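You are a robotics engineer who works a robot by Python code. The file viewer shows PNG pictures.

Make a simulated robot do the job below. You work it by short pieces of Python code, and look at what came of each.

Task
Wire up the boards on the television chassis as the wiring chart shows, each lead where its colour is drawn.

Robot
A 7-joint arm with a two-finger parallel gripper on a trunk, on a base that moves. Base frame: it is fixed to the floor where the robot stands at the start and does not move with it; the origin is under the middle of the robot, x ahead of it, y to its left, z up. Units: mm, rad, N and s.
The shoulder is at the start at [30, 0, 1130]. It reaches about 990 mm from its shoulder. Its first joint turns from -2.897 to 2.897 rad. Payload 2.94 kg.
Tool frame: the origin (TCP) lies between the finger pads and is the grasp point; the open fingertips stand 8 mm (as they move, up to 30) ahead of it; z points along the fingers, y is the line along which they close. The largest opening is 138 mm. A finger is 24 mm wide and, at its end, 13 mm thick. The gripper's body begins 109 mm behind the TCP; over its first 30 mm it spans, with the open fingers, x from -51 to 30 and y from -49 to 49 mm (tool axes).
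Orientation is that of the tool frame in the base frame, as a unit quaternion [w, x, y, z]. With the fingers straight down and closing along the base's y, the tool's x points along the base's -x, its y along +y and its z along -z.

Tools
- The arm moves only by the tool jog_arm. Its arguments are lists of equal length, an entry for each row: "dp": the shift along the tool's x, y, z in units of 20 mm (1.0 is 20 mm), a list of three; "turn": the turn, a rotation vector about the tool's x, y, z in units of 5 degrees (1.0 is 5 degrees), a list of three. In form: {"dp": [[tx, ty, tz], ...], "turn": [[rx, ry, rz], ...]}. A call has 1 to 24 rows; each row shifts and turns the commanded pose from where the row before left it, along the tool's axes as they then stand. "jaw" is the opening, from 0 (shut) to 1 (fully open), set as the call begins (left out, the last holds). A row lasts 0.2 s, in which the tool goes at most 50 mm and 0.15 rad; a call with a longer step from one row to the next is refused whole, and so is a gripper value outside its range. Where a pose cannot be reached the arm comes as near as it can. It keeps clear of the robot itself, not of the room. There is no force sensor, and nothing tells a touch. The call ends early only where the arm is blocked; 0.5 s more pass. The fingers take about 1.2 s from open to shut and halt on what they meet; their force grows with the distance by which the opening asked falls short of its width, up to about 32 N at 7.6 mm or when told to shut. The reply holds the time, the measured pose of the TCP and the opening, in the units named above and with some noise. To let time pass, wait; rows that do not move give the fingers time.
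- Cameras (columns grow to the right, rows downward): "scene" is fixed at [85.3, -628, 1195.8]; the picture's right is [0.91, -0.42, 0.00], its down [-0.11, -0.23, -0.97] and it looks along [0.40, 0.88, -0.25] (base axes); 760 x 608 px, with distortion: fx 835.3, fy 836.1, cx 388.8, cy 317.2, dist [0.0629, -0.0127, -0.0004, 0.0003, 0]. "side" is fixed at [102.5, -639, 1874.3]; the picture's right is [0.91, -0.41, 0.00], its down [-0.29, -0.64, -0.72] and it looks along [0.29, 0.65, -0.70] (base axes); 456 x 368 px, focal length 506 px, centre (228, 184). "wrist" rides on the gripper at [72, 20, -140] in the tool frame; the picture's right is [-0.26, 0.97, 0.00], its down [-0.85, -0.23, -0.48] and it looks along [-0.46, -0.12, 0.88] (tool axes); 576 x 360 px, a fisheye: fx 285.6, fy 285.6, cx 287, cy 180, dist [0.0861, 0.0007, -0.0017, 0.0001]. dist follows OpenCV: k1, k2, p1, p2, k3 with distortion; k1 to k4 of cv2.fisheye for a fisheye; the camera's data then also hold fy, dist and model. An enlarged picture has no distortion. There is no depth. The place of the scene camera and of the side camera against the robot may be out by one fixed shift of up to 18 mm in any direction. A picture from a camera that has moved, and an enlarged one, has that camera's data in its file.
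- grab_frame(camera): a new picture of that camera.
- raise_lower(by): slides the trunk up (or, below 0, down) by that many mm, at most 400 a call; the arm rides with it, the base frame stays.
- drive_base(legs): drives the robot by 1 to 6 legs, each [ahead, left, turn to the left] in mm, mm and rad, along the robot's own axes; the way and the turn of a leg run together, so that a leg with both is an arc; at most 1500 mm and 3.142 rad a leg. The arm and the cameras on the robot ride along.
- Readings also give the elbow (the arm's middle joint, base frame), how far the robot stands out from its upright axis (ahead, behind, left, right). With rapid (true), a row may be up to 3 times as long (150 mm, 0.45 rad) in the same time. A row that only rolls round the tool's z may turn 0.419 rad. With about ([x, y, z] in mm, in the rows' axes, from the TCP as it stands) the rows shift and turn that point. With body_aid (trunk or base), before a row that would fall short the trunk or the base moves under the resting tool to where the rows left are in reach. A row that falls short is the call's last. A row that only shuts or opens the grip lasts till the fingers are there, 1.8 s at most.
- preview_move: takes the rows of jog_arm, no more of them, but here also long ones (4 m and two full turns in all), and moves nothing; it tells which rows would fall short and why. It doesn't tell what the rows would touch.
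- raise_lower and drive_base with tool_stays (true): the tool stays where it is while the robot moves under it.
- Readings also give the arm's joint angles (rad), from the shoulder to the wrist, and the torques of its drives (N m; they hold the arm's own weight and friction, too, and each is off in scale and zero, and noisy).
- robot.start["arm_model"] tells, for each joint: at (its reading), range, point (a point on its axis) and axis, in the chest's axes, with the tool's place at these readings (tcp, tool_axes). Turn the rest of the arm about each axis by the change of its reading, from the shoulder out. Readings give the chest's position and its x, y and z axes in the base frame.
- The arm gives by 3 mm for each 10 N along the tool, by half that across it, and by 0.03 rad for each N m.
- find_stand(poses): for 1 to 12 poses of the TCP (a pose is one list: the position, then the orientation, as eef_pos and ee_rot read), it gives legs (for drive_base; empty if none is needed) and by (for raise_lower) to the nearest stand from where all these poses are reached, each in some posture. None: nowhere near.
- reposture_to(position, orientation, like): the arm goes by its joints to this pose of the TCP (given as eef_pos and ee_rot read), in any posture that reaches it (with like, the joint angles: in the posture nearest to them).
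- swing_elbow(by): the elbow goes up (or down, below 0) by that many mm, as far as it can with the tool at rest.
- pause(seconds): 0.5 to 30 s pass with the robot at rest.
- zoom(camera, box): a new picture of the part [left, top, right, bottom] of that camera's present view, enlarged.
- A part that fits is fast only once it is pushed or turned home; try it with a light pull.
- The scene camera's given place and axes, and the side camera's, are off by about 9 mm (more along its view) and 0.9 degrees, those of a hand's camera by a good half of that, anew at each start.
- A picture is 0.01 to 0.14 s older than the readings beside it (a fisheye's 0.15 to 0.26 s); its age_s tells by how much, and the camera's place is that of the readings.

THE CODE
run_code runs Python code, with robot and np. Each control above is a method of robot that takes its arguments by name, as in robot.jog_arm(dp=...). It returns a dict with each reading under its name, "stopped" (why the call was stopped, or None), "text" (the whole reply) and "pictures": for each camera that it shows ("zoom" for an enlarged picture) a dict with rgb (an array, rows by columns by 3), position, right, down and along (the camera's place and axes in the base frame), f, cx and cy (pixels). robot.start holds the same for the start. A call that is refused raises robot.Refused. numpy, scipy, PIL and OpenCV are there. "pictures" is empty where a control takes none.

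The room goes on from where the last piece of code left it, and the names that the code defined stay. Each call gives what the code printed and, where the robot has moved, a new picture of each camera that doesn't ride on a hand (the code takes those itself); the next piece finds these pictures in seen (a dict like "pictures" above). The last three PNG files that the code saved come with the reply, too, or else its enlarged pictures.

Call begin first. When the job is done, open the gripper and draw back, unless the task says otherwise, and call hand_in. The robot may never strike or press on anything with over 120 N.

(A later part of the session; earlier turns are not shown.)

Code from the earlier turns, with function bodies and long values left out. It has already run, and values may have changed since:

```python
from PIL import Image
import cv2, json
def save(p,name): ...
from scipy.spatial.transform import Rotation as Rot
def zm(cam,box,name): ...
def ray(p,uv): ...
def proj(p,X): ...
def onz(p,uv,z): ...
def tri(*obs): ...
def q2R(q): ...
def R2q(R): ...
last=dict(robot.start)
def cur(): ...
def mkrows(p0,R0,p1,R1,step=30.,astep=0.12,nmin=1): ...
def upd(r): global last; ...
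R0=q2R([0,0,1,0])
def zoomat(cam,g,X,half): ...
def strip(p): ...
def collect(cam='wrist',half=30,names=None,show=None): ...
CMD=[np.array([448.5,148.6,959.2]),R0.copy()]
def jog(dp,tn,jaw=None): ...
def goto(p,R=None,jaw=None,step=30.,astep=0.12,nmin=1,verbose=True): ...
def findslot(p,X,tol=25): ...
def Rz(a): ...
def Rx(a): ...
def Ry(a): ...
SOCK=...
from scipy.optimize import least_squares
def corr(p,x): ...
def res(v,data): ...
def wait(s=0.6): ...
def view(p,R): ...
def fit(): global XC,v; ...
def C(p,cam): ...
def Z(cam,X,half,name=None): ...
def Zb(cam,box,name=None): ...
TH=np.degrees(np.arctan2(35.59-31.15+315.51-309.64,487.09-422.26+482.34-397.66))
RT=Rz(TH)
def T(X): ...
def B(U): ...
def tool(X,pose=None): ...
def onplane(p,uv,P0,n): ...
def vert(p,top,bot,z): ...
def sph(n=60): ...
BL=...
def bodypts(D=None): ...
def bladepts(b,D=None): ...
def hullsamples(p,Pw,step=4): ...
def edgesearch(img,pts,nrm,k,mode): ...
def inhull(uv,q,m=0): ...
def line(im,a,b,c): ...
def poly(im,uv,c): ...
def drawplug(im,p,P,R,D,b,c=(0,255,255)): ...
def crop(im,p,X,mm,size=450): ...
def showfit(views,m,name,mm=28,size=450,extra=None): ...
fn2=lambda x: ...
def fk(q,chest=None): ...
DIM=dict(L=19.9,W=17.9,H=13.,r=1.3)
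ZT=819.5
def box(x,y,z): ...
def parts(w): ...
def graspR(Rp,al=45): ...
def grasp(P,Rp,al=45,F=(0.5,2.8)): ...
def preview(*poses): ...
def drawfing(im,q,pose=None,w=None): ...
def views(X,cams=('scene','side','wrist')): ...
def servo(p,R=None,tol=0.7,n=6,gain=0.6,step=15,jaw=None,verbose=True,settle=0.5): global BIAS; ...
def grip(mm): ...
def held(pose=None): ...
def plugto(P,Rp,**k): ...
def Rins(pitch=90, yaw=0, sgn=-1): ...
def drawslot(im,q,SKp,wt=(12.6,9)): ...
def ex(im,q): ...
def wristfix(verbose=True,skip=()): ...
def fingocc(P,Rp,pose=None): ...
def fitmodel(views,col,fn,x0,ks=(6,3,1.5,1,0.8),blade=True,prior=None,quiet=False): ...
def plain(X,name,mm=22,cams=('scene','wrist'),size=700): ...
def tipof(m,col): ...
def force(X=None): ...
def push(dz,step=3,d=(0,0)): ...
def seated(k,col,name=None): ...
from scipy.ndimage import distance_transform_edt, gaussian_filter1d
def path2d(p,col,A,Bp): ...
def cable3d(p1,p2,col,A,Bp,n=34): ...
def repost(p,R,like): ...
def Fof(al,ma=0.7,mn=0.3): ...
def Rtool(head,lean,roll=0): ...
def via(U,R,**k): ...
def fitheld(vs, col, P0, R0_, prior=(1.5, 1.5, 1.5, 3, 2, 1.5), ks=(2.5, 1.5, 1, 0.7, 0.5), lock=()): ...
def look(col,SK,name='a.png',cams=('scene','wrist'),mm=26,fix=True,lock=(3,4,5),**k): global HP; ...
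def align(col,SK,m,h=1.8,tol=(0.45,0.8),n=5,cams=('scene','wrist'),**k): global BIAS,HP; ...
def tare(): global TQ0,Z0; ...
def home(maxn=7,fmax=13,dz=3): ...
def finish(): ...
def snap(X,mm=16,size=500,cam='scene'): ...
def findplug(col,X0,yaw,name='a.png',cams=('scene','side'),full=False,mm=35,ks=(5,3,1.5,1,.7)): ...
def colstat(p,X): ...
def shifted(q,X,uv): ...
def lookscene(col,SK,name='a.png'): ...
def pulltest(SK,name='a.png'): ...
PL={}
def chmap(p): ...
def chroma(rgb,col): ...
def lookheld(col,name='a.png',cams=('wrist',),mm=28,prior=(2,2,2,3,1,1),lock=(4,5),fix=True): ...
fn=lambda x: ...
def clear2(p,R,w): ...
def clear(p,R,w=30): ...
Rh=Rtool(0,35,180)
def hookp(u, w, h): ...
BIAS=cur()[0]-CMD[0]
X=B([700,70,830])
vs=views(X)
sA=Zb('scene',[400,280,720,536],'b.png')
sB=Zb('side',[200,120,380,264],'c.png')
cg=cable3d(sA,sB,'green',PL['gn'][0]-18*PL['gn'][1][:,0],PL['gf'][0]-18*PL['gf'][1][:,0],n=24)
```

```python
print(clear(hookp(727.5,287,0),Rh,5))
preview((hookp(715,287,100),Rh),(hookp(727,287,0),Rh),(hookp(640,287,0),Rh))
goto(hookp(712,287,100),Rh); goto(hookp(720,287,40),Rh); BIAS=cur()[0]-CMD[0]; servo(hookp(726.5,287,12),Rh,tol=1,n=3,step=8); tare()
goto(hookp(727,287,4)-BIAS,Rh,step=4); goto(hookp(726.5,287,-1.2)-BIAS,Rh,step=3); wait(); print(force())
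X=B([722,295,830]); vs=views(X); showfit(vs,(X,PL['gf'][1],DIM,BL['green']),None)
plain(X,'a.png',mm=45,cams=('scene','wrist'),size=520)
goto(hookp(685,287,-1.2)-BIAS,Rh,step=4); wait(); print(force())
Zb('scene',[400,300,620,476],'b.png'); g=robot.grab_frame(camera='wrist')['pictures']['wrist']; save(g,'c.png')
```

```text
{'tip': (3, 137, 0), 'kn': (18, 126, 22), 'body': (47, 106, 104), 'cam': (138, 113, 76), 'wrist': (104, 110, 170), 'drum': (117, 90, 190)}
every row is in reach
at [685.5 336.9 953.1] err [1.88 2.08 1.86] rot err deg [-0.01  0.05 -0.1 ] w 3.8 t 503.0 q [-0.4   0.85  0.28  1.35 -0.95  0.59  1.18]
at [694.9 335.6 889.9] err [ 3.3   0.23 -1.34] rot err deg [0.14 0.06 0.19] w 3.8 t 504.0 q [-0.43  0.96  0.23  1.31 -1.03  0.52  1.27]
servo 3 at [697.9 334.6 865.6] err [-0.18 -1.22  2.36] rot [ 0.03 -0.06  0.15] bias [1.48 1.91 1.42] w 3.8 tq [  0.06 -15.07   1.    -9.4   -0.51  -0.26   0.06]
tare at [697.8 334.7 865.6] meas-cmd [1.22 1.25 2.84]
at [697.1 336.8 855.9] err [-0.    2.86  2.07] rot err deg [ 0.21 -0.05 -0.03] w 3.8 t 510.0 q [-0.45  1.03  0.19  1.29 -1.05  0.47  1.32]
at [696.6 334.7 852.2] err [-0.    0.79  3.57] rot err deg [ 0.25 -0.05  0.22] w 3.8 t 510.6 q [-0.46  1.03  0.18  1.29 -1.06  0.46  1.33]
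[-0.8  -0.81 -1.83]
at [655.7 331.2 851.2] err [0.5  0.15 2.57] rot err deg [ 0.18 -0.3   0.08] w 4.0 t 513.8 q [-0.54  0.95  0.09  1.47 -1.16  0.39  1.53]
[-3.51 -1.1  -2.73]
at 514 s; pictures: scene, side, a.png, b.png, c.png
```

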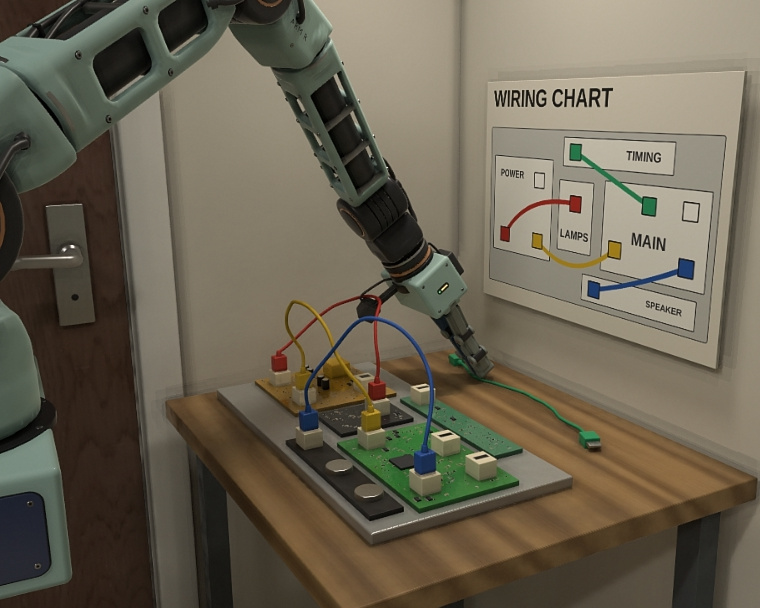

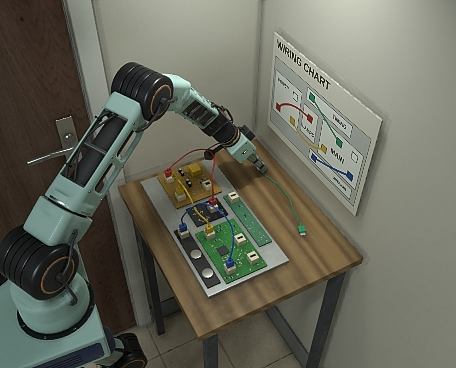

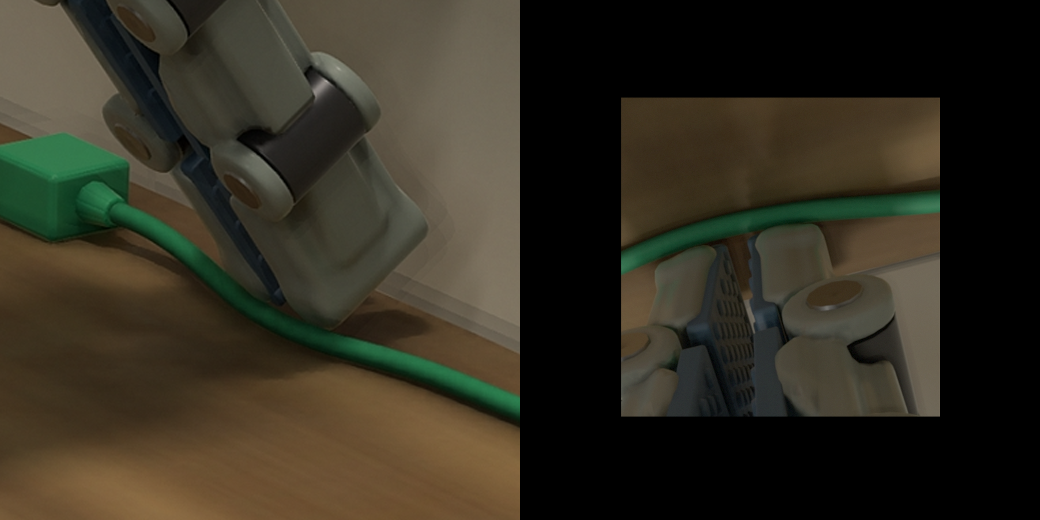

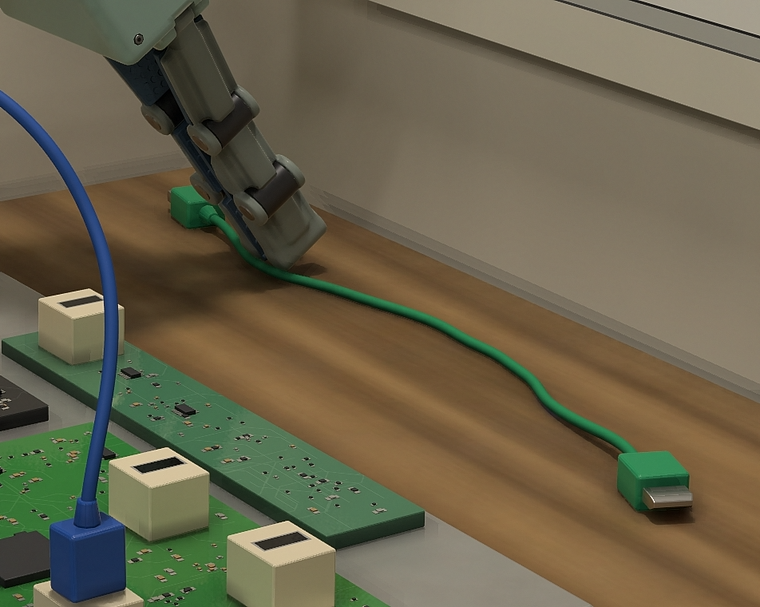

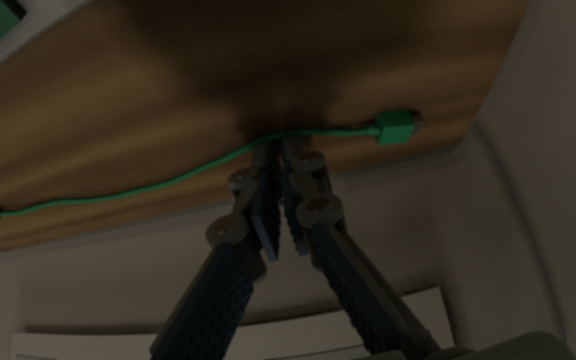

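```python
goto(hookp(657,285,-1.2)-BIAS,Rh,step=4); goto(hookp(664,285,20)-BIAS,Rh,step=6); goto(hookp(680,260,150),Rtool(0,25,180)); goto(B([600,200,1100]),RT@R0); goto([480,200,1130],RT@R0); wait()
sA=Zb('scene',[400,280,720,536],'b.png'); sB=Zb('side',[200,120,380,264],'c.png')
def blobs(p,col,z=826):
    m=(chroma(p['rgb'],col)>.5).astype(np.uint8); dt=distance_transform_edt(m); out=[]
    for i in range(2):
        y,x=np.unravel_index(dt.argmax(),dt.shape); out.append((onz(p,(x,y),z)[0],dt[y,x])); cv2.circle(dt,(int(x),int(y)),30,0,-1)
    return out
bl=blobs(sB,'green'); print([(T(b[0]),b[1]) for b in bl])
```

```text
at [627.5 328.  852.1] err [0.09 0.87 3.47] rot err deg [ 0.18 -0.3   0.08] w 4.0 t 516.3 q [-0.61  0.89  0.01  1.59 -1.23  0.33  1.67]
at [635.4 330.3 872.3] err [1.01 2.69 2.47] rot err deg [ 0.07 -0.16  0.04] w 4.0 t 517.5 q [-0.56  0.87  0.07  1.56 -1.16  0.38  1.56]
at [ 653.1  310.  1005.4] err [-0.45  4.31  4.16] rot err deg [ 0.2  -0.2  -0.03] w 4.0 t 519.0 q [-0.26  0.76  0.46  1.32 -0.72  0.82  0.89]
at [ 584.2  239.4 1102.2] err [-0.62 -1.4   2.2 ] rot err deg [ 0.24 -0.22  0.07] w 4.0 t 520.5 q [-0.09  0.74  0.64  1.03 -0.42  1.47  0.56]
at [ 478.4  199.1 1132. ] err [-1.6 -0.9  2. ] rot err deg [0.11 0.   0.07] w 4.0 t 521.9 q [ 0.14  0.39  0.74  1.52 -0.26  1.33  0.56]
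[(array([466.31,   8.8 , 826.  ]), np.float64(16.278820596099706)), (array([509.34, 106.37, 826.  ]), np.float64(9.486832980505138))]
at 523 s; pictures: scene, side, b.png, c.png
```

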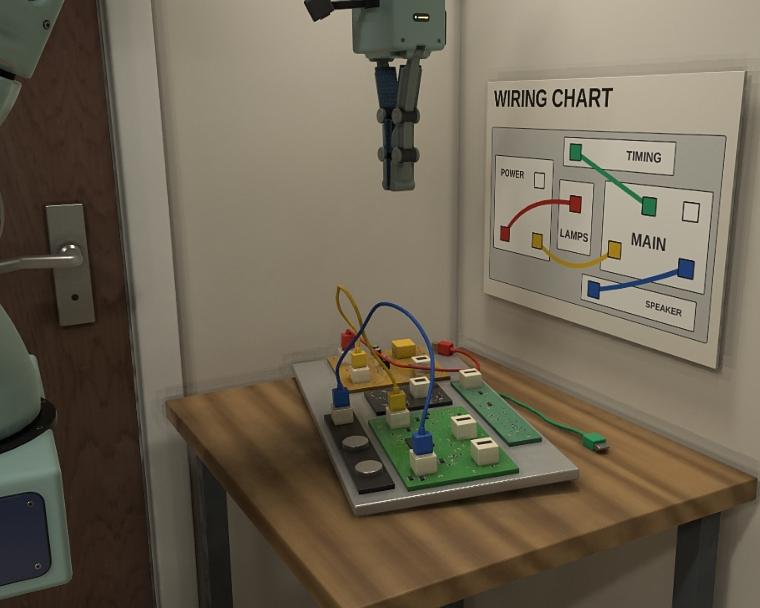

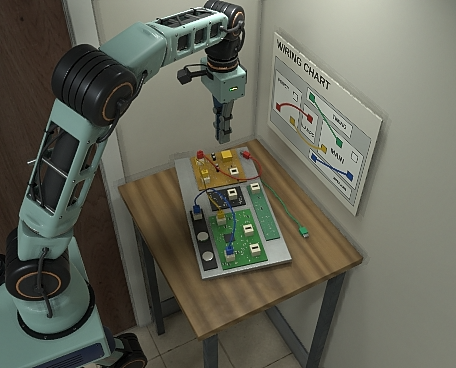

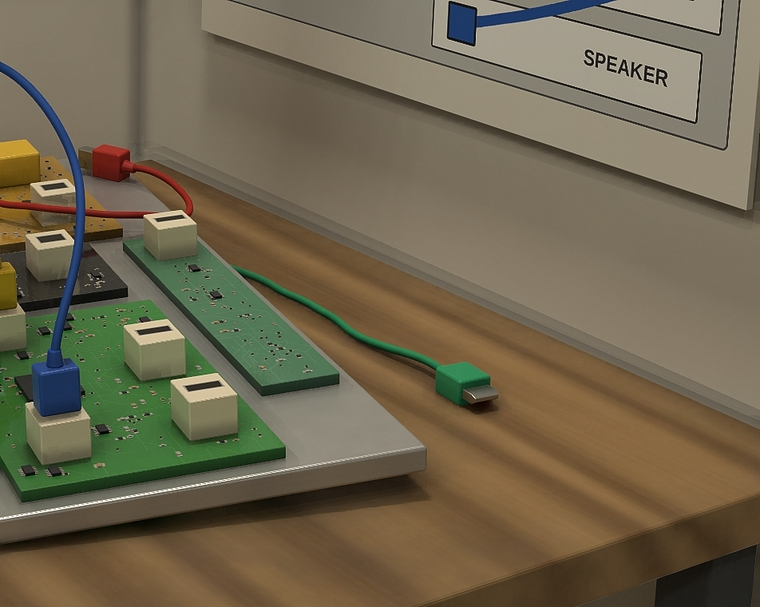

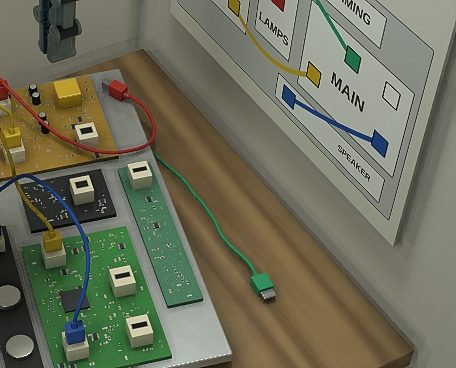

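```python
wait(2)
sA=Zb('scene',[270,270,630,558],'a.png'); sB=Zb('side',[150,130,330,290],'b.png'); sC=Zb('scene',[310,310,500,462],'c.png')
print(last['text'])
```

```text
time: 524.5
eef_pos: [478.5, 198.8, 1132.1]
ee_rot: [0.0, -0.034, 0.999, 0.001]
grip_width: 4.0
joint angles: [0.136, 0.387, 0.74, 1.52, -0.264, 1.335, 0.56]
joint torques: [0.41, -8.34, 2.05, -9.53, -0.11, -0.04, 0.1]
elbow: [190.4, -0.8, 1453.0]
trunk travel left (down, up): [-350.0, 104.0]
robot x, y, heading: [1.3, -0.4, 0.0]
stands out: [530.0, 283.0, 283.0, 283.0]
chest position: [1.1, -0.5, 1129.5]
chest axes: [[1.0, 0.0, 0.0], [0.0, 1.0, 0.0], [0.0, 0.0, 1.0]]
at 525 s; pictures: scene, side, a.png, b.png, c.png
```

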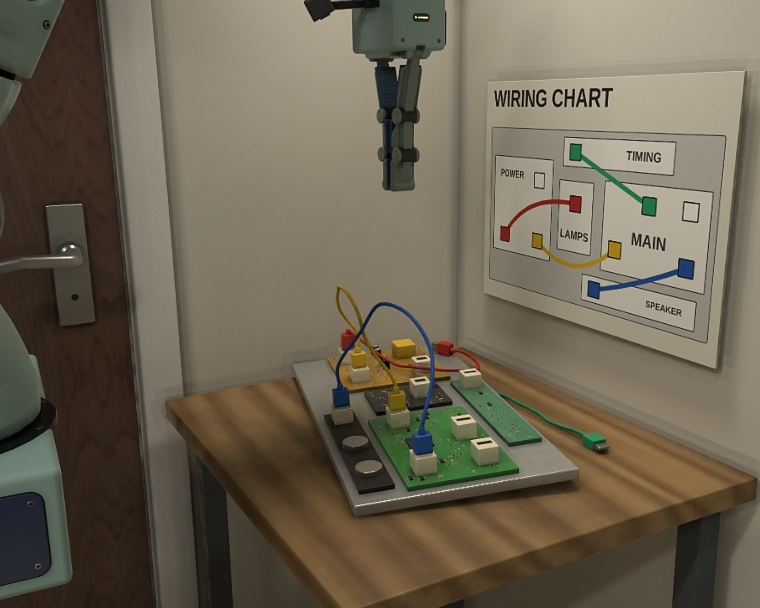

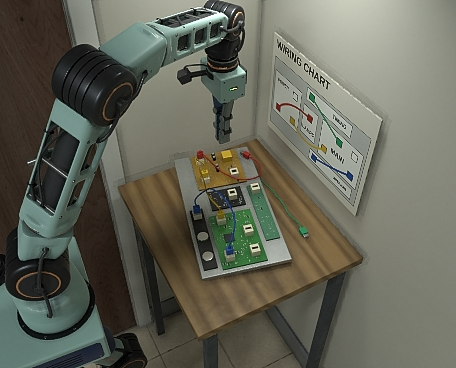

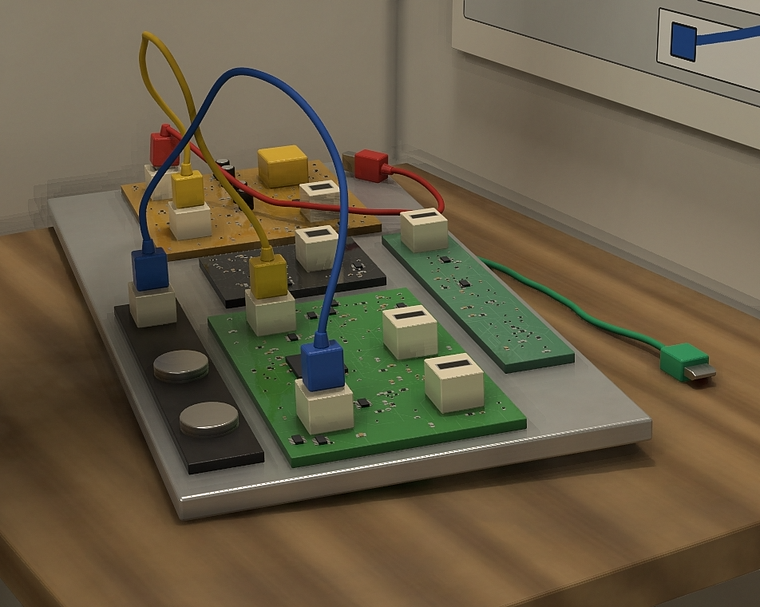

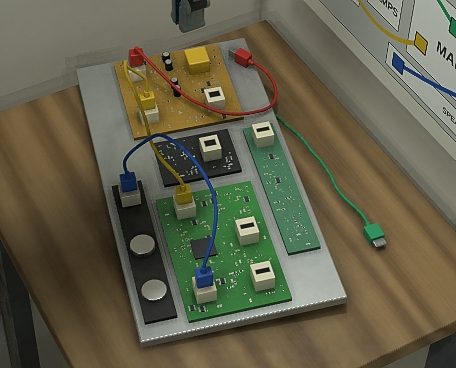

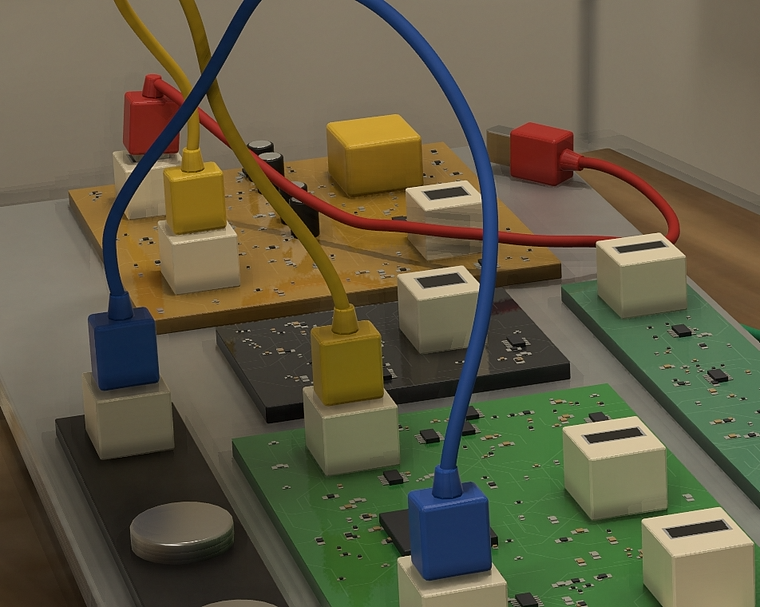

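```python
SOCK0={k:np.array(v_) for k,v_ in SOCK.items()}; TH0=TH; RT0=RT.copy()
def T0(X): return np.array(X,float)@RT0
def B0(U): return np.array(U,float)@RT0.T
def rigid(A,Bq):
    A=np.array(A);Bq=np.array(Bq); R,_=Rot.align_vectors(Bq-Bq.mean(0),A-A.mean(0)); R=R.as_matrix(); t=Bq.mean(0)-R@A.mean(0)
    return R,t,np.linalg.norm(A@R.T+t-Bq,axis=1)
pk={'M_empty':((454,364),(263,270)),'M_green':((410,314),(247,226)),'L_red':((317,232),(211,142)),'T_green':((424,215),(262,129)),'P_empty':((320,186),(216,93))}
Xs={k:tri((sA,a_),(sB,b_))[0] for k,(a_,b_) in pk.items()}
CR,Ct,e=rigid([SOCK0[k] for k in Xs],list(Xs.values())); print(e)
def chassis_pose(CR,Ct,keys=('M_empty','M_green','L_red','T_green','P_empty'),tol=8):
    ob=[]
    for k in keys:
        X=CR@SOCK0[k]+Ct
        for cam in('scene','side'):
            p=Z(cam,X,45 if cam=='scene' else 38); b=findslot(p,X,tol)
            if b is not None: ob.append((k,p,b[1]))
    c0=np.mean([SOCK0[k] for k in keys],0)
    def un(x):
        R=Rot.from_rotvec(x[3:]*.01).as_matrix()@CR; return R,CR@c0+Ct+x[:3]-R@c0
    def rs(x):
        R,t=un(x); return np.concatenate([(proj(p,R@SOCK0[k]+t)[0]-uv)*np.linalg.norm(SOCK0[k]-p['position'])/p['f'] for k,p,uv in ob])
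    sol=least_squares(rs,np.zeros(6),loss='soft_l1',f_scale=.2); R,t=un(sol.x)
    print([(o[0],o[1]['cam']) for o in ob],'res',np.round(np.linalg.norm(sol.fun.reshape(-1,2),axis=1),2))
    print('rot (table axes, deg)',np.degrees(T0(Rot.from_matrix(R).as_rotvec())),'centre shift',T0(R@CC+t-CC))
    print(T0(CORN@R.T+t).round(1)); return R,t
CORN=B0([[346,-37,830],[573,-37,830],[573,400,830],[346,400,830]]); CC=CORN.mean(0)
CR,Ct=chassis_pose(CR,Ct)
im=sA['rgb'].copy(); poly(im,proj(sA,CORN@CR.T+Ct),(255,255,0)); Image.fromarray(im).save('a.png')
im=sB['rgb'].copy(); poly(im,proj(sB,CORN@CR.T+Ct),(255,255,0)); Image.fromarray(cv2.resize(im,None,fx=2,fy=2)).save('b.png')
```

```text
[1.16 2.33 0.52 0.86 1.33]
[('M_empty', 'scene'), ('M_empty', 'side'), ('M_green', 'scene'), ('M_green', 'side'), ('L_red', 'scene'), ('L_red', 'side'), ('T_green', 'scene'), ('T_green', 'side'), ('P_empty', 'scene'), ('P_empty', 'side')] res [0.02 0.07 0.02 0.05 0.04 0.06 0.02 0.04 0.03 0.07]
rot (table axes, deg) [  0.04  -2.67 -15.  ] centre shift [62.66 15.68  6.86]
[[356.1  15.5 830.2]
 [575.2 -43.2 840.6]
 [688.2 378.9 843.5]
 [469.2 437.6 833.1]]
at 525 s; pictures: a.png, b.png
```

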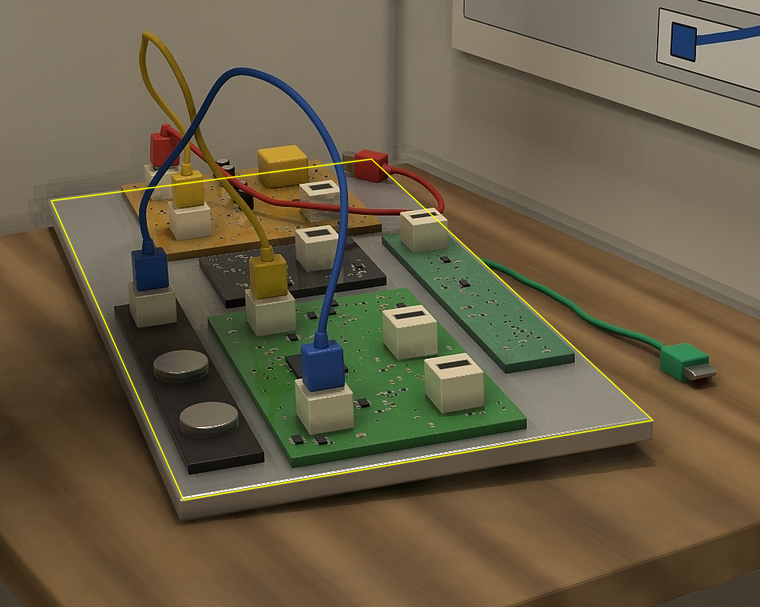

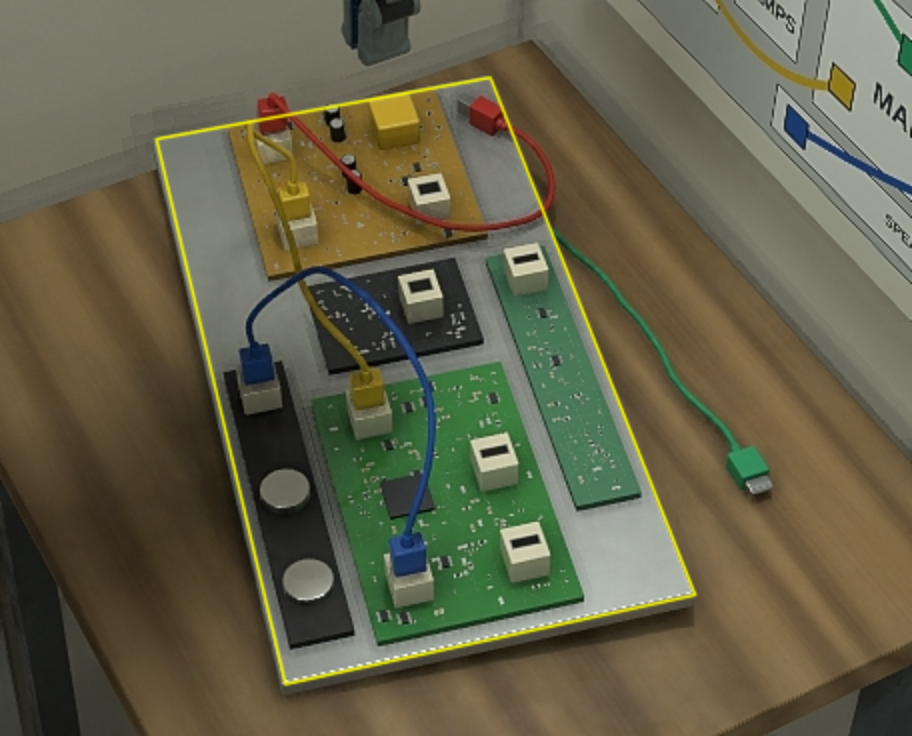

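```python
Xt=CR@B0([520,355,850])+Ct
t1=Z('scene',Xt,62,'a.png'); t2=Z('side',Xt,38); Image.fromarray(cv2.resize(t2['rgb'],None,fx=2,fy=2,interpolation=cv2.INTER_CUBIC)).save('b.png')
```

```text
at 525 s; pictures: a.png, b.png
```

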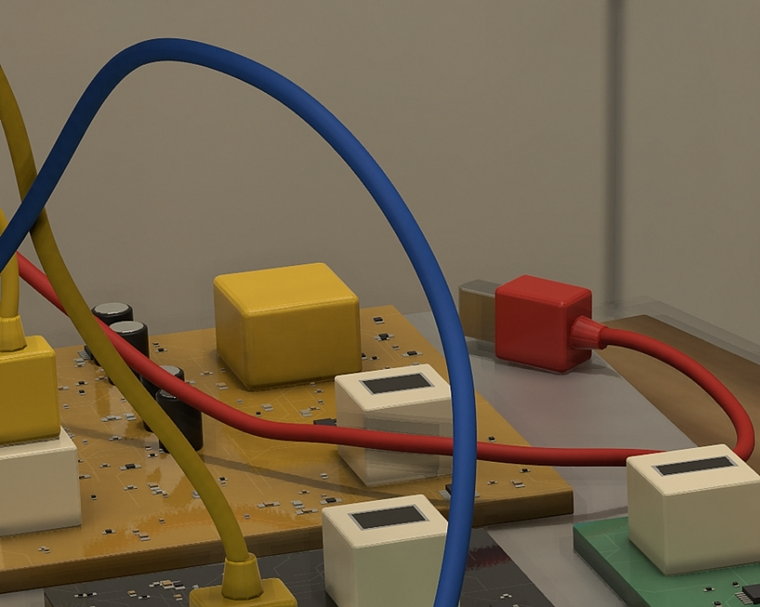

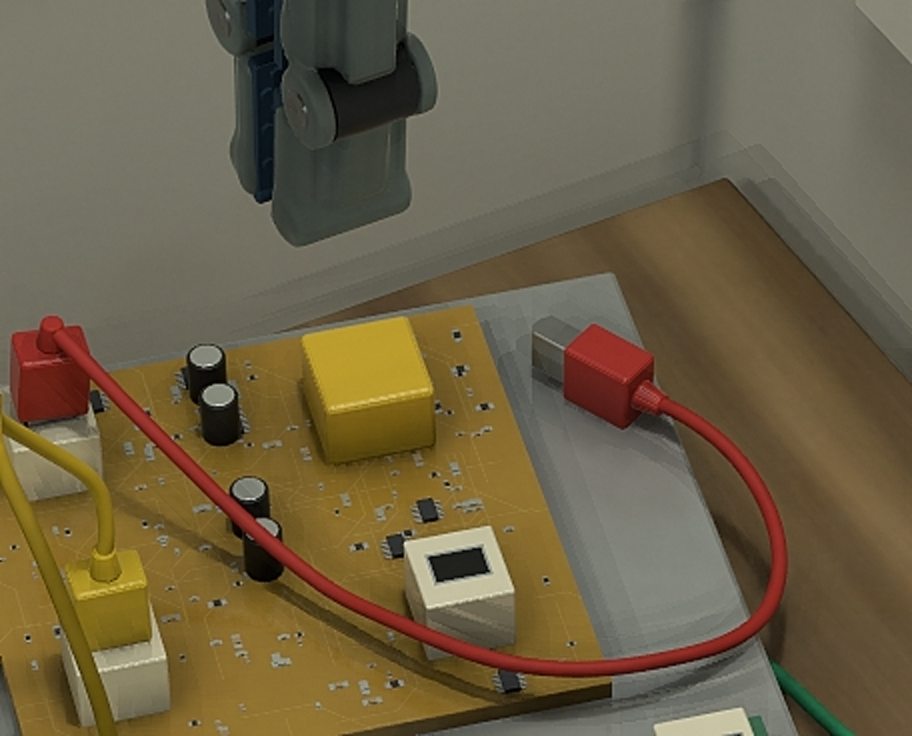

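```python
cs=[tri((t1,a_),(t2,(np.array(b_)+.5)/2-.5))[0] for a_,b_ in zip([(213,277),(326,262),(361,297),(244,314)],[(302,334),(408,317),(434,392),(328,411)])]
def toC(X): return T0((np.array(X)-Ct)@CR)
print(toC(cs)); TRc=toC(cs).mean(0); print(TRc,T0(np.mean(cs,0)))
print('red plug',toC(tri((t1,(543,322)),(t2,(304,188)))[0]),'blade tip',toC(tri((t1,(473,309)),(t2,(272,172)))[0]))
print('caps',[toC(tri((t1,a_),(t2,np.array(b_)/2))[0]) for a_,b_ in zip([(112,309),(128,328)],[(205,356),(218,396)])])
def sk(k): return CR@SOCK0[k]+Ct
cy=cable3d(sA,sB,'yel',sk('M_yel')+[0,0,28],sk('P_yel')+[0,0,28],n=20); cb=cable3d(sA,sB,'blue',sk('M_blue')+[0,0,28],sk('S_blue')+[0,0,28],n=20)
print(np.c_[toC(cy),toC(cb)].round(0))
```

```text
[[484.38 370.7  856.5 ]
 [511.19 368.98 857.22]
 [511.36 340.63 857.01]
 [484.47 342.12 855.98]]
[497.85 355.61 856.68] [602.96 355.58 866.44]
red plug [557.91 350.77 841.81] blade tip [545.47 366.28 842.  ]
caps [array([460.73, 375.69, 850.28]), array([460.9 , 360.53, 850.18])]
len 211.73236826546412
len 301.46334012789083
[[429. 123. 884. 425.   4. 885.]
 [424. 121. 894. 430.   9. 897.]
 [419. 123. 903. 436.  15. 909.]
 [414. 128. 912. 441.  20. 922.]
 [408. 132. 920. 443.  24. 938.]
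 [404. 136. 929. 445.  33. 950.]
 [400. 143. 936. 444.  45. 960.]
 [400. 154. 934. 439.  54. 971.]
 [401. 165. 931. 432.  65. 981.]
 [401. 175. 927. 425.  79. 985.]
 [402. 186. 923. 416.  92. 987.]
 [403. 196. 919. 410. 105. 983.]
 [404. 206. 915. 405. 117. 974.]
 [405. 217. 912. 402. 128. 963.]
 [407. 227. 908. 398. 138. 951.]
 [409. 238. 905. 392. 146. 939.]
 [411. 248. 902. 383. 151. 927.]
 [413. 258. 897. 375. 154. 914.]
 [415. 268. 892. 369. 156. 899.]
 [418. 277. 886. 371. 159. 884.]]
at 525 s; pictures: none, as the robot has not moved
```

```python
def hand_on_chassis(R,t,zt=842.5):
    Rr=R@RT0@R0; return R@B0([497.9,355.6,zt])+t-29*Rr[:,2],Rr
pg,Rg=hand_on_chassis(CR,Ct); print(pg,clear(pg,Rg,42))
pf,Rf=hand_on_chassis(np.eye(3),np.zeros(3)); print(pf,clear(pf,Rf,42))
preview((pg+[0,0,200],Rg),(pg,Rg),(pf+[0,0,15],Rf))
goto(pg+[-20,-20,200],Rg,jaw=42/138); goto(pg+[0,0,45],Rg,step=20); BIAS=cur()[0]-CMD[0]; servo(pg+[0,0,22],Rg,tol=1.2,n=2,step=8)
Xt=CR@B0([497.9,355.6,856.7])+Ct
vs=views(Xt); ims=[]
for p in vs:
    im,q=crop(p['rgb'],p,Xt,50,520); drawfing(im,q); poly(im,proj(q,cs),(0,255,255)); ims.append(im)
Image.fromarray(np.hstack(ims)).save('a.png')
```

```text
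[576.43 396.24 881.25] {'tip': (126, 48, 31), 'kn': (120, 37, 60), 'body': (88, 30, 169), 'cam': (190, 20, 177), 'wrist': (99, 30, 259), 'drum': (92, 20, 268)}
[472.26 389.01 871.5 ] {'tip': (241, 50, 22), 'kn': (234, 39, 51), 'body': (198, 37, 161), 'cam': (301, 44, 172), 'wrist': (204, 41, 252), 'drum': (184, 21, 259)}
every row is in reach
at [ 555.2  377.8 1083.2] err [-1.23  1.56  1.95] rot err deg [-0.11  0.15 -0.08] w 42.1 t 526.4 q [-0.41  0.87  0.56  0.82 -0.45  1.5   1.01]
at [577.5 396.5 927.7] err [1.07 0.26 1.45] rot err deg [-0.11  0.15 -0.08] w 42.1 t 528.3 q [-0.42  1.08  0.52  0.89 -0.51  1.24  1.05]
servo 2 at [576.9 395.6 904.4] err [ 0.47 -0.64  1.15] rot [ 0.1   0.01 -0.08] bias [0.15 1.2  0.4 ] w 42.1 tq [  0.39 -15.51   2.34  -8.91  -0.2   -0.12   0.11]
at 531 s; pictures: scene, side, a.png
```

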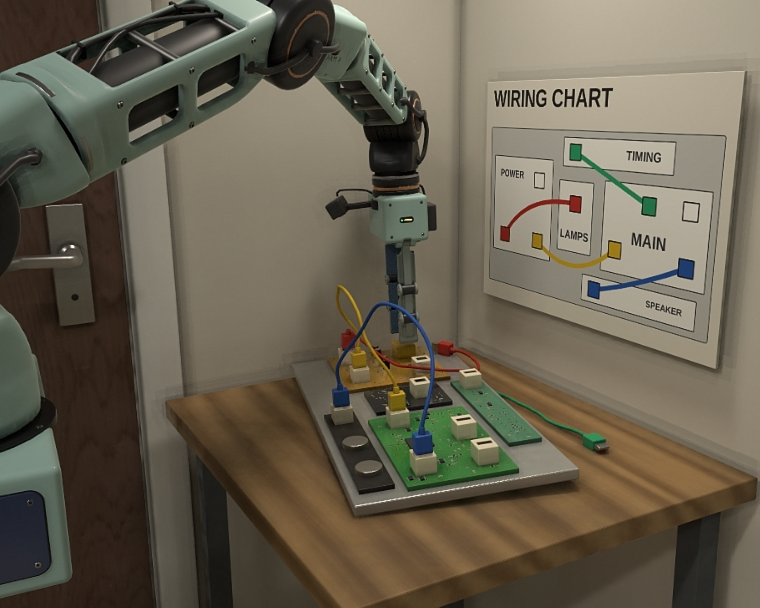

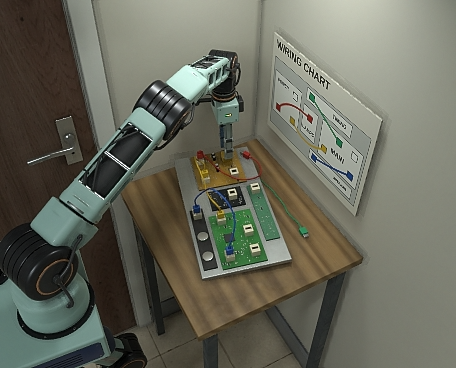

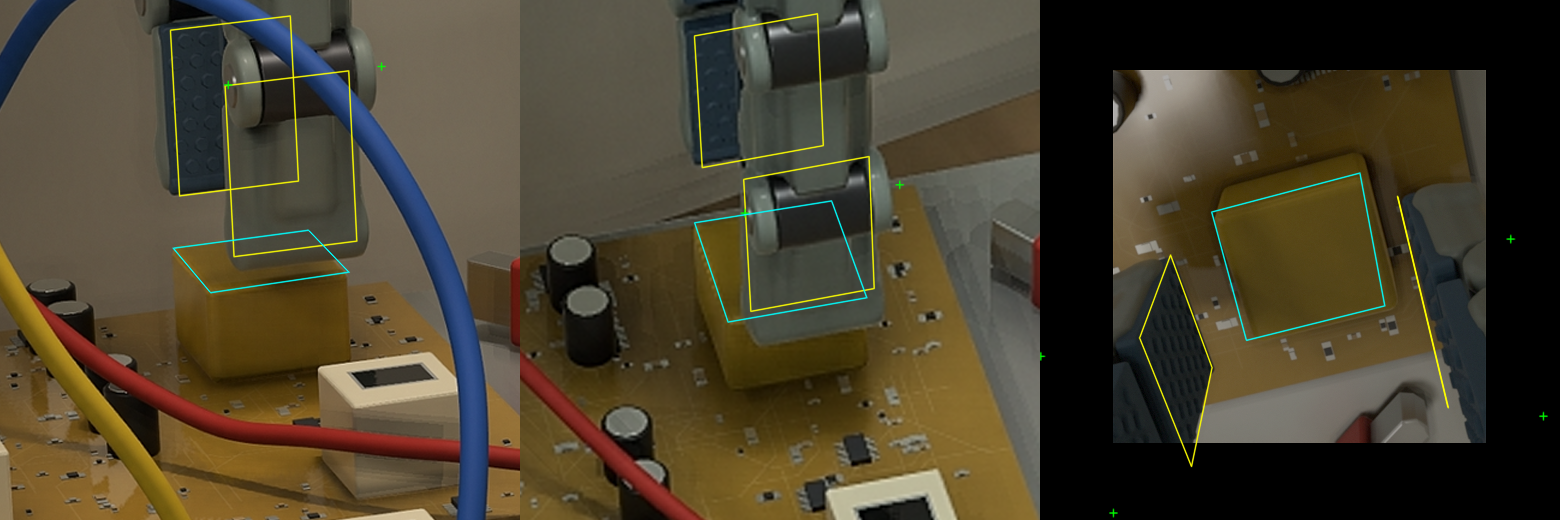

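```python
servo(pg+1.0*Rg[:,1],Rg,tol=1.0,n=3,step=5); grip(33); grip(26); tare()
if last['grip_width']>26.8:
    grip(0); push(-4); push(-3)
plain(Xt,'a.png',mm=50,size=520)
CR1,Ct1=chassis_pose(CR,Ct,keys=('M_empty','M_green','L_red','T_green','P_empty'))
```

```text
servo 1 at [577.3 397.7 882.2] err [0.67 0.48 0.95] rot [ 0.1   0.01 -0.08] bias [0.15 1.2  0.4 ] w 42.1 tq [  0.35 -15.51   2.36  -8.73  -0.18  -0.09   0.07]
grip 32.6 [577.3 397.7 882.2]
grip 30.1 [577.2 397.8 881.4]
tare at [577.2 397.8 881.4] meas-cmd [0.72 1.83 0.45]
grip 30.1 [577.1 397.8 881.5]
push -4 at [577.7 397.  883. ] meas-cmd [ 1.22  1.03 -1.95] rot [0.17 0.69 0.04] w 30.1 F [1.02 1.63 5.03]
push -3 at [577.8 398.7 884.6] meas-cmd [ 1.32  2.73 -3.35] rot [ 0.31  0.91 -0.08] w 30.1 F [0.82 2.06 7.  ]
[('M_empty', 'scene'), ('M_empty', 'side'), ('M_green', 'scene'), ('M_green', 'side'), ('L_red', 'scene'), ('L_red', 'side'), ('T_green', 'scene'), ('T_green', 'side'), ('P_empty', 'scene'), ('P_empty', 'side')] res [0.02 0.08 0.03 0.08 0.04 0.05 0.03 0.02 0.04 0.08]
rot (table axes, deg) [  1.19  -0.99 -14.86] centre shift [62.6  15.73  6.78]
[[356.4  15.2 830.2]
 [575.8 -43.  833.4]
 [687.8 379.2 843.4]
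 [468.4 437.5 840.1]]
at 541 s; pictures: scene, side, a.png
```

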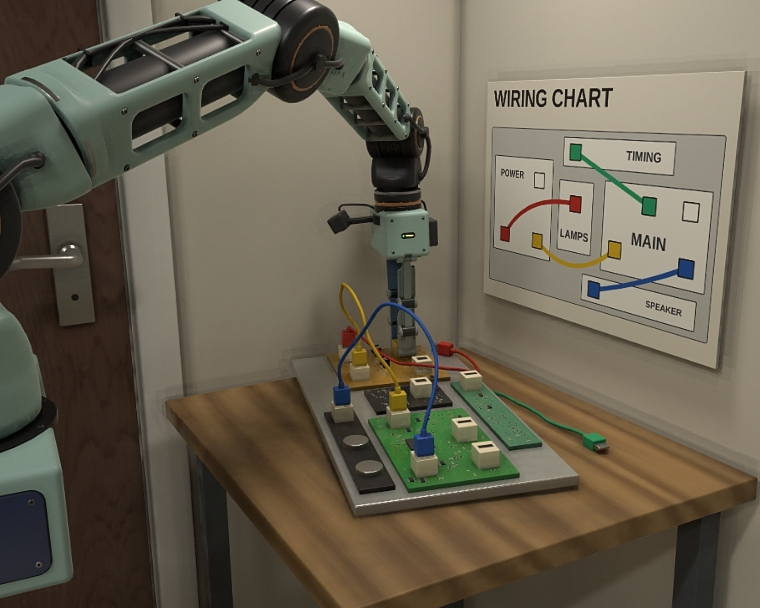

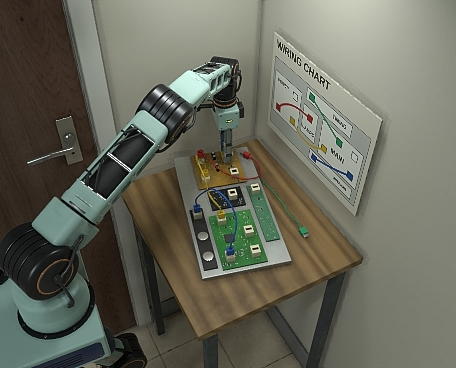

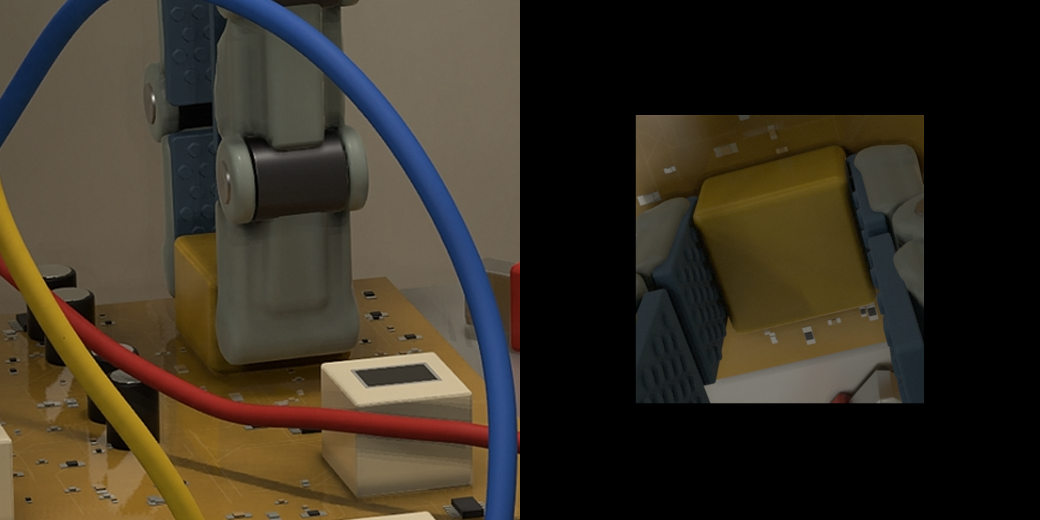

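```python
def ch_target(yaw,tilt,Tu,Tw):
    # chassis resting on its near edge, turned by yaw, far end up by tilt; block over (Tu,Tw)
    R=RT0@Rz(yaw)@Rx(tilt)@RT0.T; t=-R@B0([346,-37,ZT]); t[2]+=ZT
    X=T0(R@B0([497.9,355.6,842.5])+t); t=t+B0([Tu-X[0],Tw-X[1],0]); return R,t
Tn=T0(CR1@B0([497.9,355.6,842.5])+Ct1); print(Tn)
OFF=CMD[0]-hand_on_chassis(CR1,Ct1)[0]; print(OFF)
Rt,tt=ch_target(-14.9,2.6,Tn[0],Tn[1]); ph,Rh_=hand_on_chassis(Rt,tt)
goto(ph+OFF+[0,0,1.5],Rh_,step=2,nmin=5); wait(); print(force())
CR1,Ct1=chassis_pose(Rt,tt)
```

```text
[603.59 355.38 853.8 ]
[-0.69  0.48  5.16]
at [577.6 394.2 889.2] err [ 0.84 -1.05 -6.71] rot err deg [-0.53 -0.04 -0.07] w 30.1 t 542.1 q [-0.4   1.13  0.52  0.92 -0.49  1.17  1.02]
[ 1.16  4.65 14.79]
[('M_empty', 'scene'), ('M_empty', 'side'), ('M_green', 'scene'), ('M_green', 'side'), ('L_red', 'scene'), ('L_red', 'side'), ('T_green', 'scene'), ('T_green', 'side'), ('P_empty', 'scene'), ('P_empty', 'side')] res [0.02 0.08 0.04 0.05 0.09 0.06 0.04 0.05 0.04 0.1 ]
rot (table axes, deg) [  2.2   -0.26 -14.81] centre shift [62.5  15.62  8.55]
[[356.5  15.  830.2]
 [575.9 -43.  830.1]
 [687.5 379.2 846.9]
 [468.1 437.2 847. ]]
at 543 s; pictures: scene, side, 1534_zoom.png, 1535_zoom.png, 1536_zoom.png
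```

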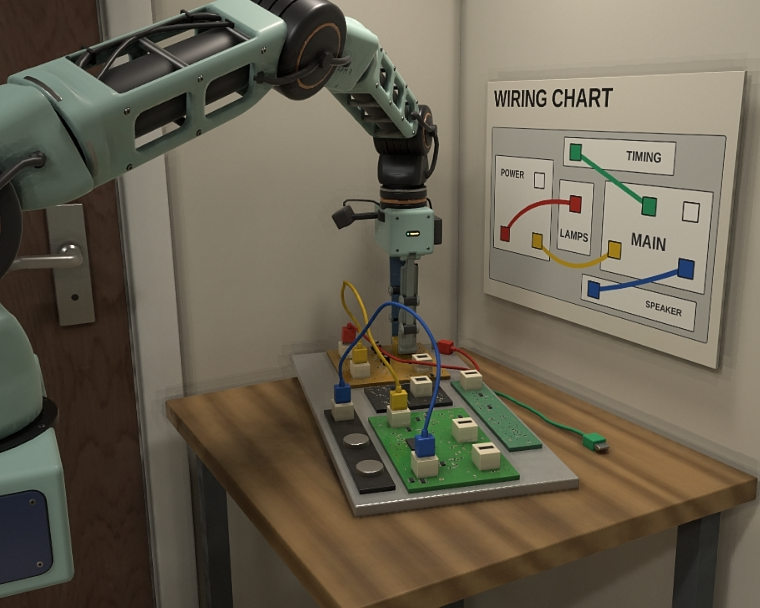

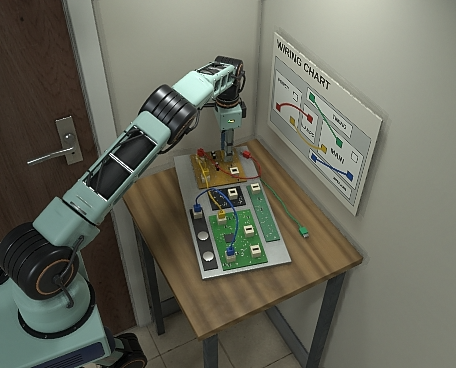

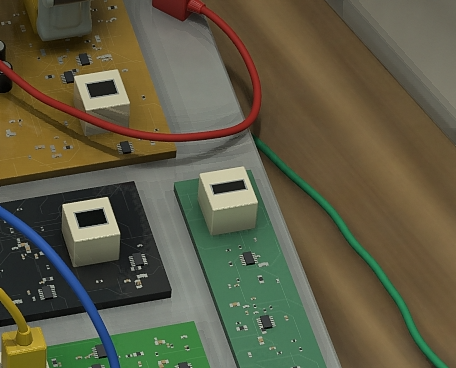

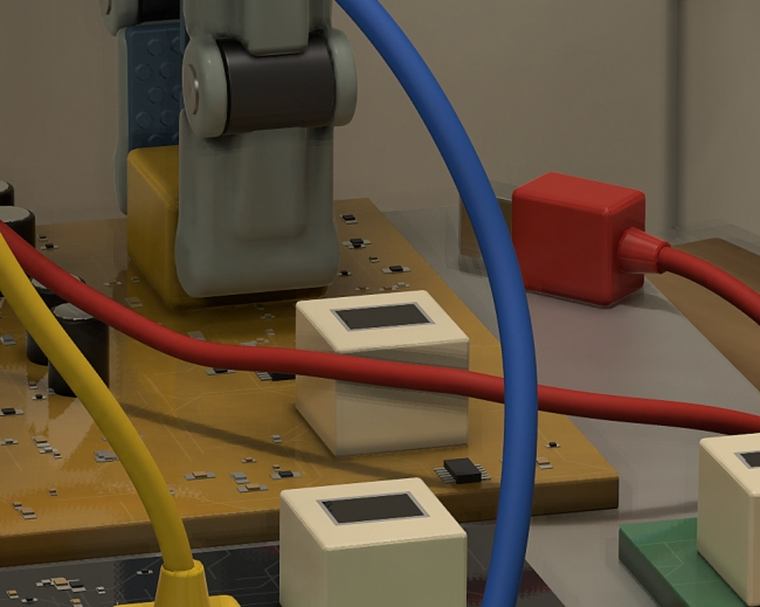

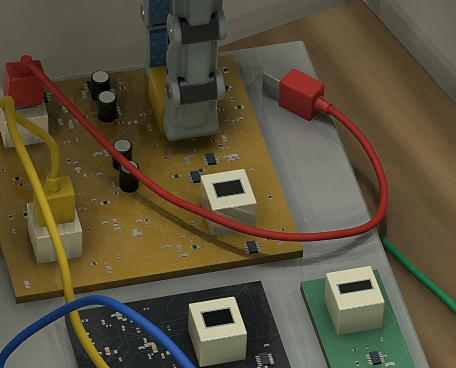

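```python
OFF=CMD[0]-hand_on_chassis(CR1,Ct1)[0]; print(OFF); OFF=np.array([0,0,OFF[2]])
def swing(f,tilt=2.5,extra=0):
    global CR1,Ct1
    Rt,tt=ch_target(-14.8*(1-f)+extra,tilt,603.5+(497.9-603.5)*f,355.4); ph,Rh_=hand_on_chassis(Rt,tt)
    goto(ph+OFF,Rh_,step=3,astep=0.01); wait(); print('F',force())
    p,R=cur(); Rt=R@(RT0@R0).T; tt=p+29*R[:,2]-Rt@B0([497.9,355.6,842.5])
    CR1,Ct1=chassis_pose(Rt,tt,tol=14)
swing(0.33)
Zb('side',[150,130,330,290],'b.png')
```

```text
[-0.67  0.64  9.21]
at [546.1 401.  893.7] err [ 3.38  8.58 -4.09] rot err deg [ 0.59 -0.13 -0.11] w 30.1 t 545.6 q [-0.36  1.04  0.58  1.1  -0.52  1.09  1.02]
F [-2.13 -5.05 11.86]
[('M_empty', 'scene'), ('M_empty', 'side'), ('M_green', 'scene'), ('M_green', 'side'), ('L_red', 'scene'), ('L_red', 'side'), ('T_green', 'scene'), ('T_green', 'side'), ('P_empty', 'scene'), ('P_empty', 'side')] res [0.02 0.08 0.04 0.06 0.05 0.06 0.03 0.01 0.04 0.06]
rot (table axes, deg) [  2.73  -0.25 -10.24] centre shift [43.32 16.67 10.57]
[[352.3   3.6 830.1]
 [575.7 -36.8 830.1]
 [653.3 392.8 851. ]
 [429.9 433.1 851. ]]
at 546 s; pictures: scene, side, b.png
```

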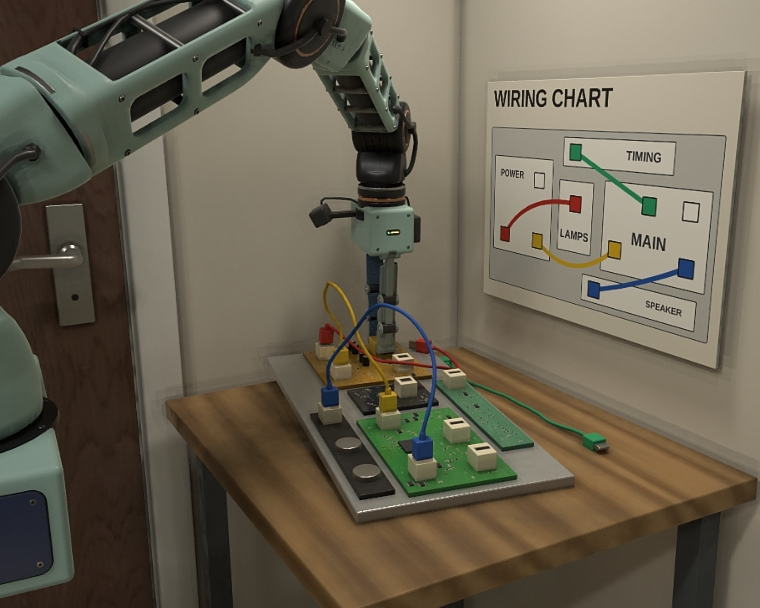

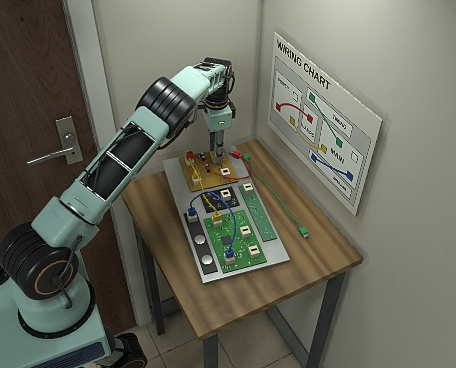

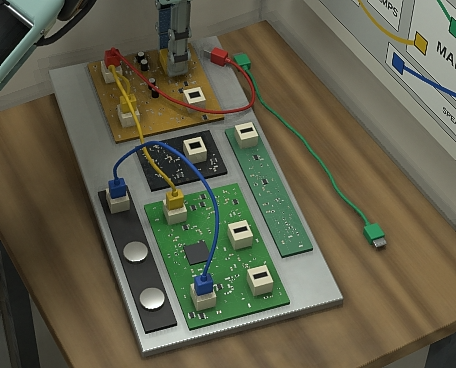

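```python
OFF=OFF+B0([-2,-5,-2])
swing(0.66,2.2); swing(1.0,1.5)
Zb('side',[130,130,330,300],'b.png')
```

```text
at [507.1 394.2 888.7] err [ 0.68  9.16 -5.04] rot err deg [ 0.66  0.02 -0.06] w 30.1 t 549.3 q [-0.34  0.97  0.59  1.29 -0.53  1.01  1.  ]
F [-1.27 -5.47 10.55]
[('M_empty', 'scene'), ('M_empty', 'side'), ('M_green', 'scene'), ('M_green', 'side'), ('L_red', 'scene'), ('L_red', 'side'), ('T_green', 'side'), ('P_empty', 'scene'), ('P_empty', 'side')] res [0.01 0.06 0.01 0.08 0.06 0.06 0.02 0.03 0.06]
rot (table axes, deg) [ 1.98 -0.06 -5.06] centre shift [19.81  7.29  7.65]
[[347.  -18.7 830.1]
 [573.1 -38.7 830.1]
 [611.6 396.3 845.2]
 [385.5 416.3 845.3]]
at [471.2 389.2 884.3] err [ 0.53  6.27 -4.67] rot err deg [ 0.33  0.19 -0.16] w 30.1 t 552.8 q [-0.34  0.91  0.6   1.42 -0.54  0.95  0.99]
F [-1.67 -3.57  9.86]
[('M_empty', 'scene'), ('M_empty', 'side'), ('M_green', 'scene'), ('M_green', 'side'), ('L_red', 'scene'), ('T_green', 'side'), ('P_empty', 'scene'), ('P_empty', 'side')] res [0.02 0.06 0.04 0.05 0.05 0.01 0.03 0.03]
rot (table axes, deg) [ 1.1   0.01 -0.21] centre shift [-1.22  0.66  4.23]
[[344.  -35.9 830.1]
 [571.  -36.7 830. ]
 [572.6 400.2 838.4]
 [345.6 401.  838.4]]
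at 553 s; pictures: scene, side, b.png
```

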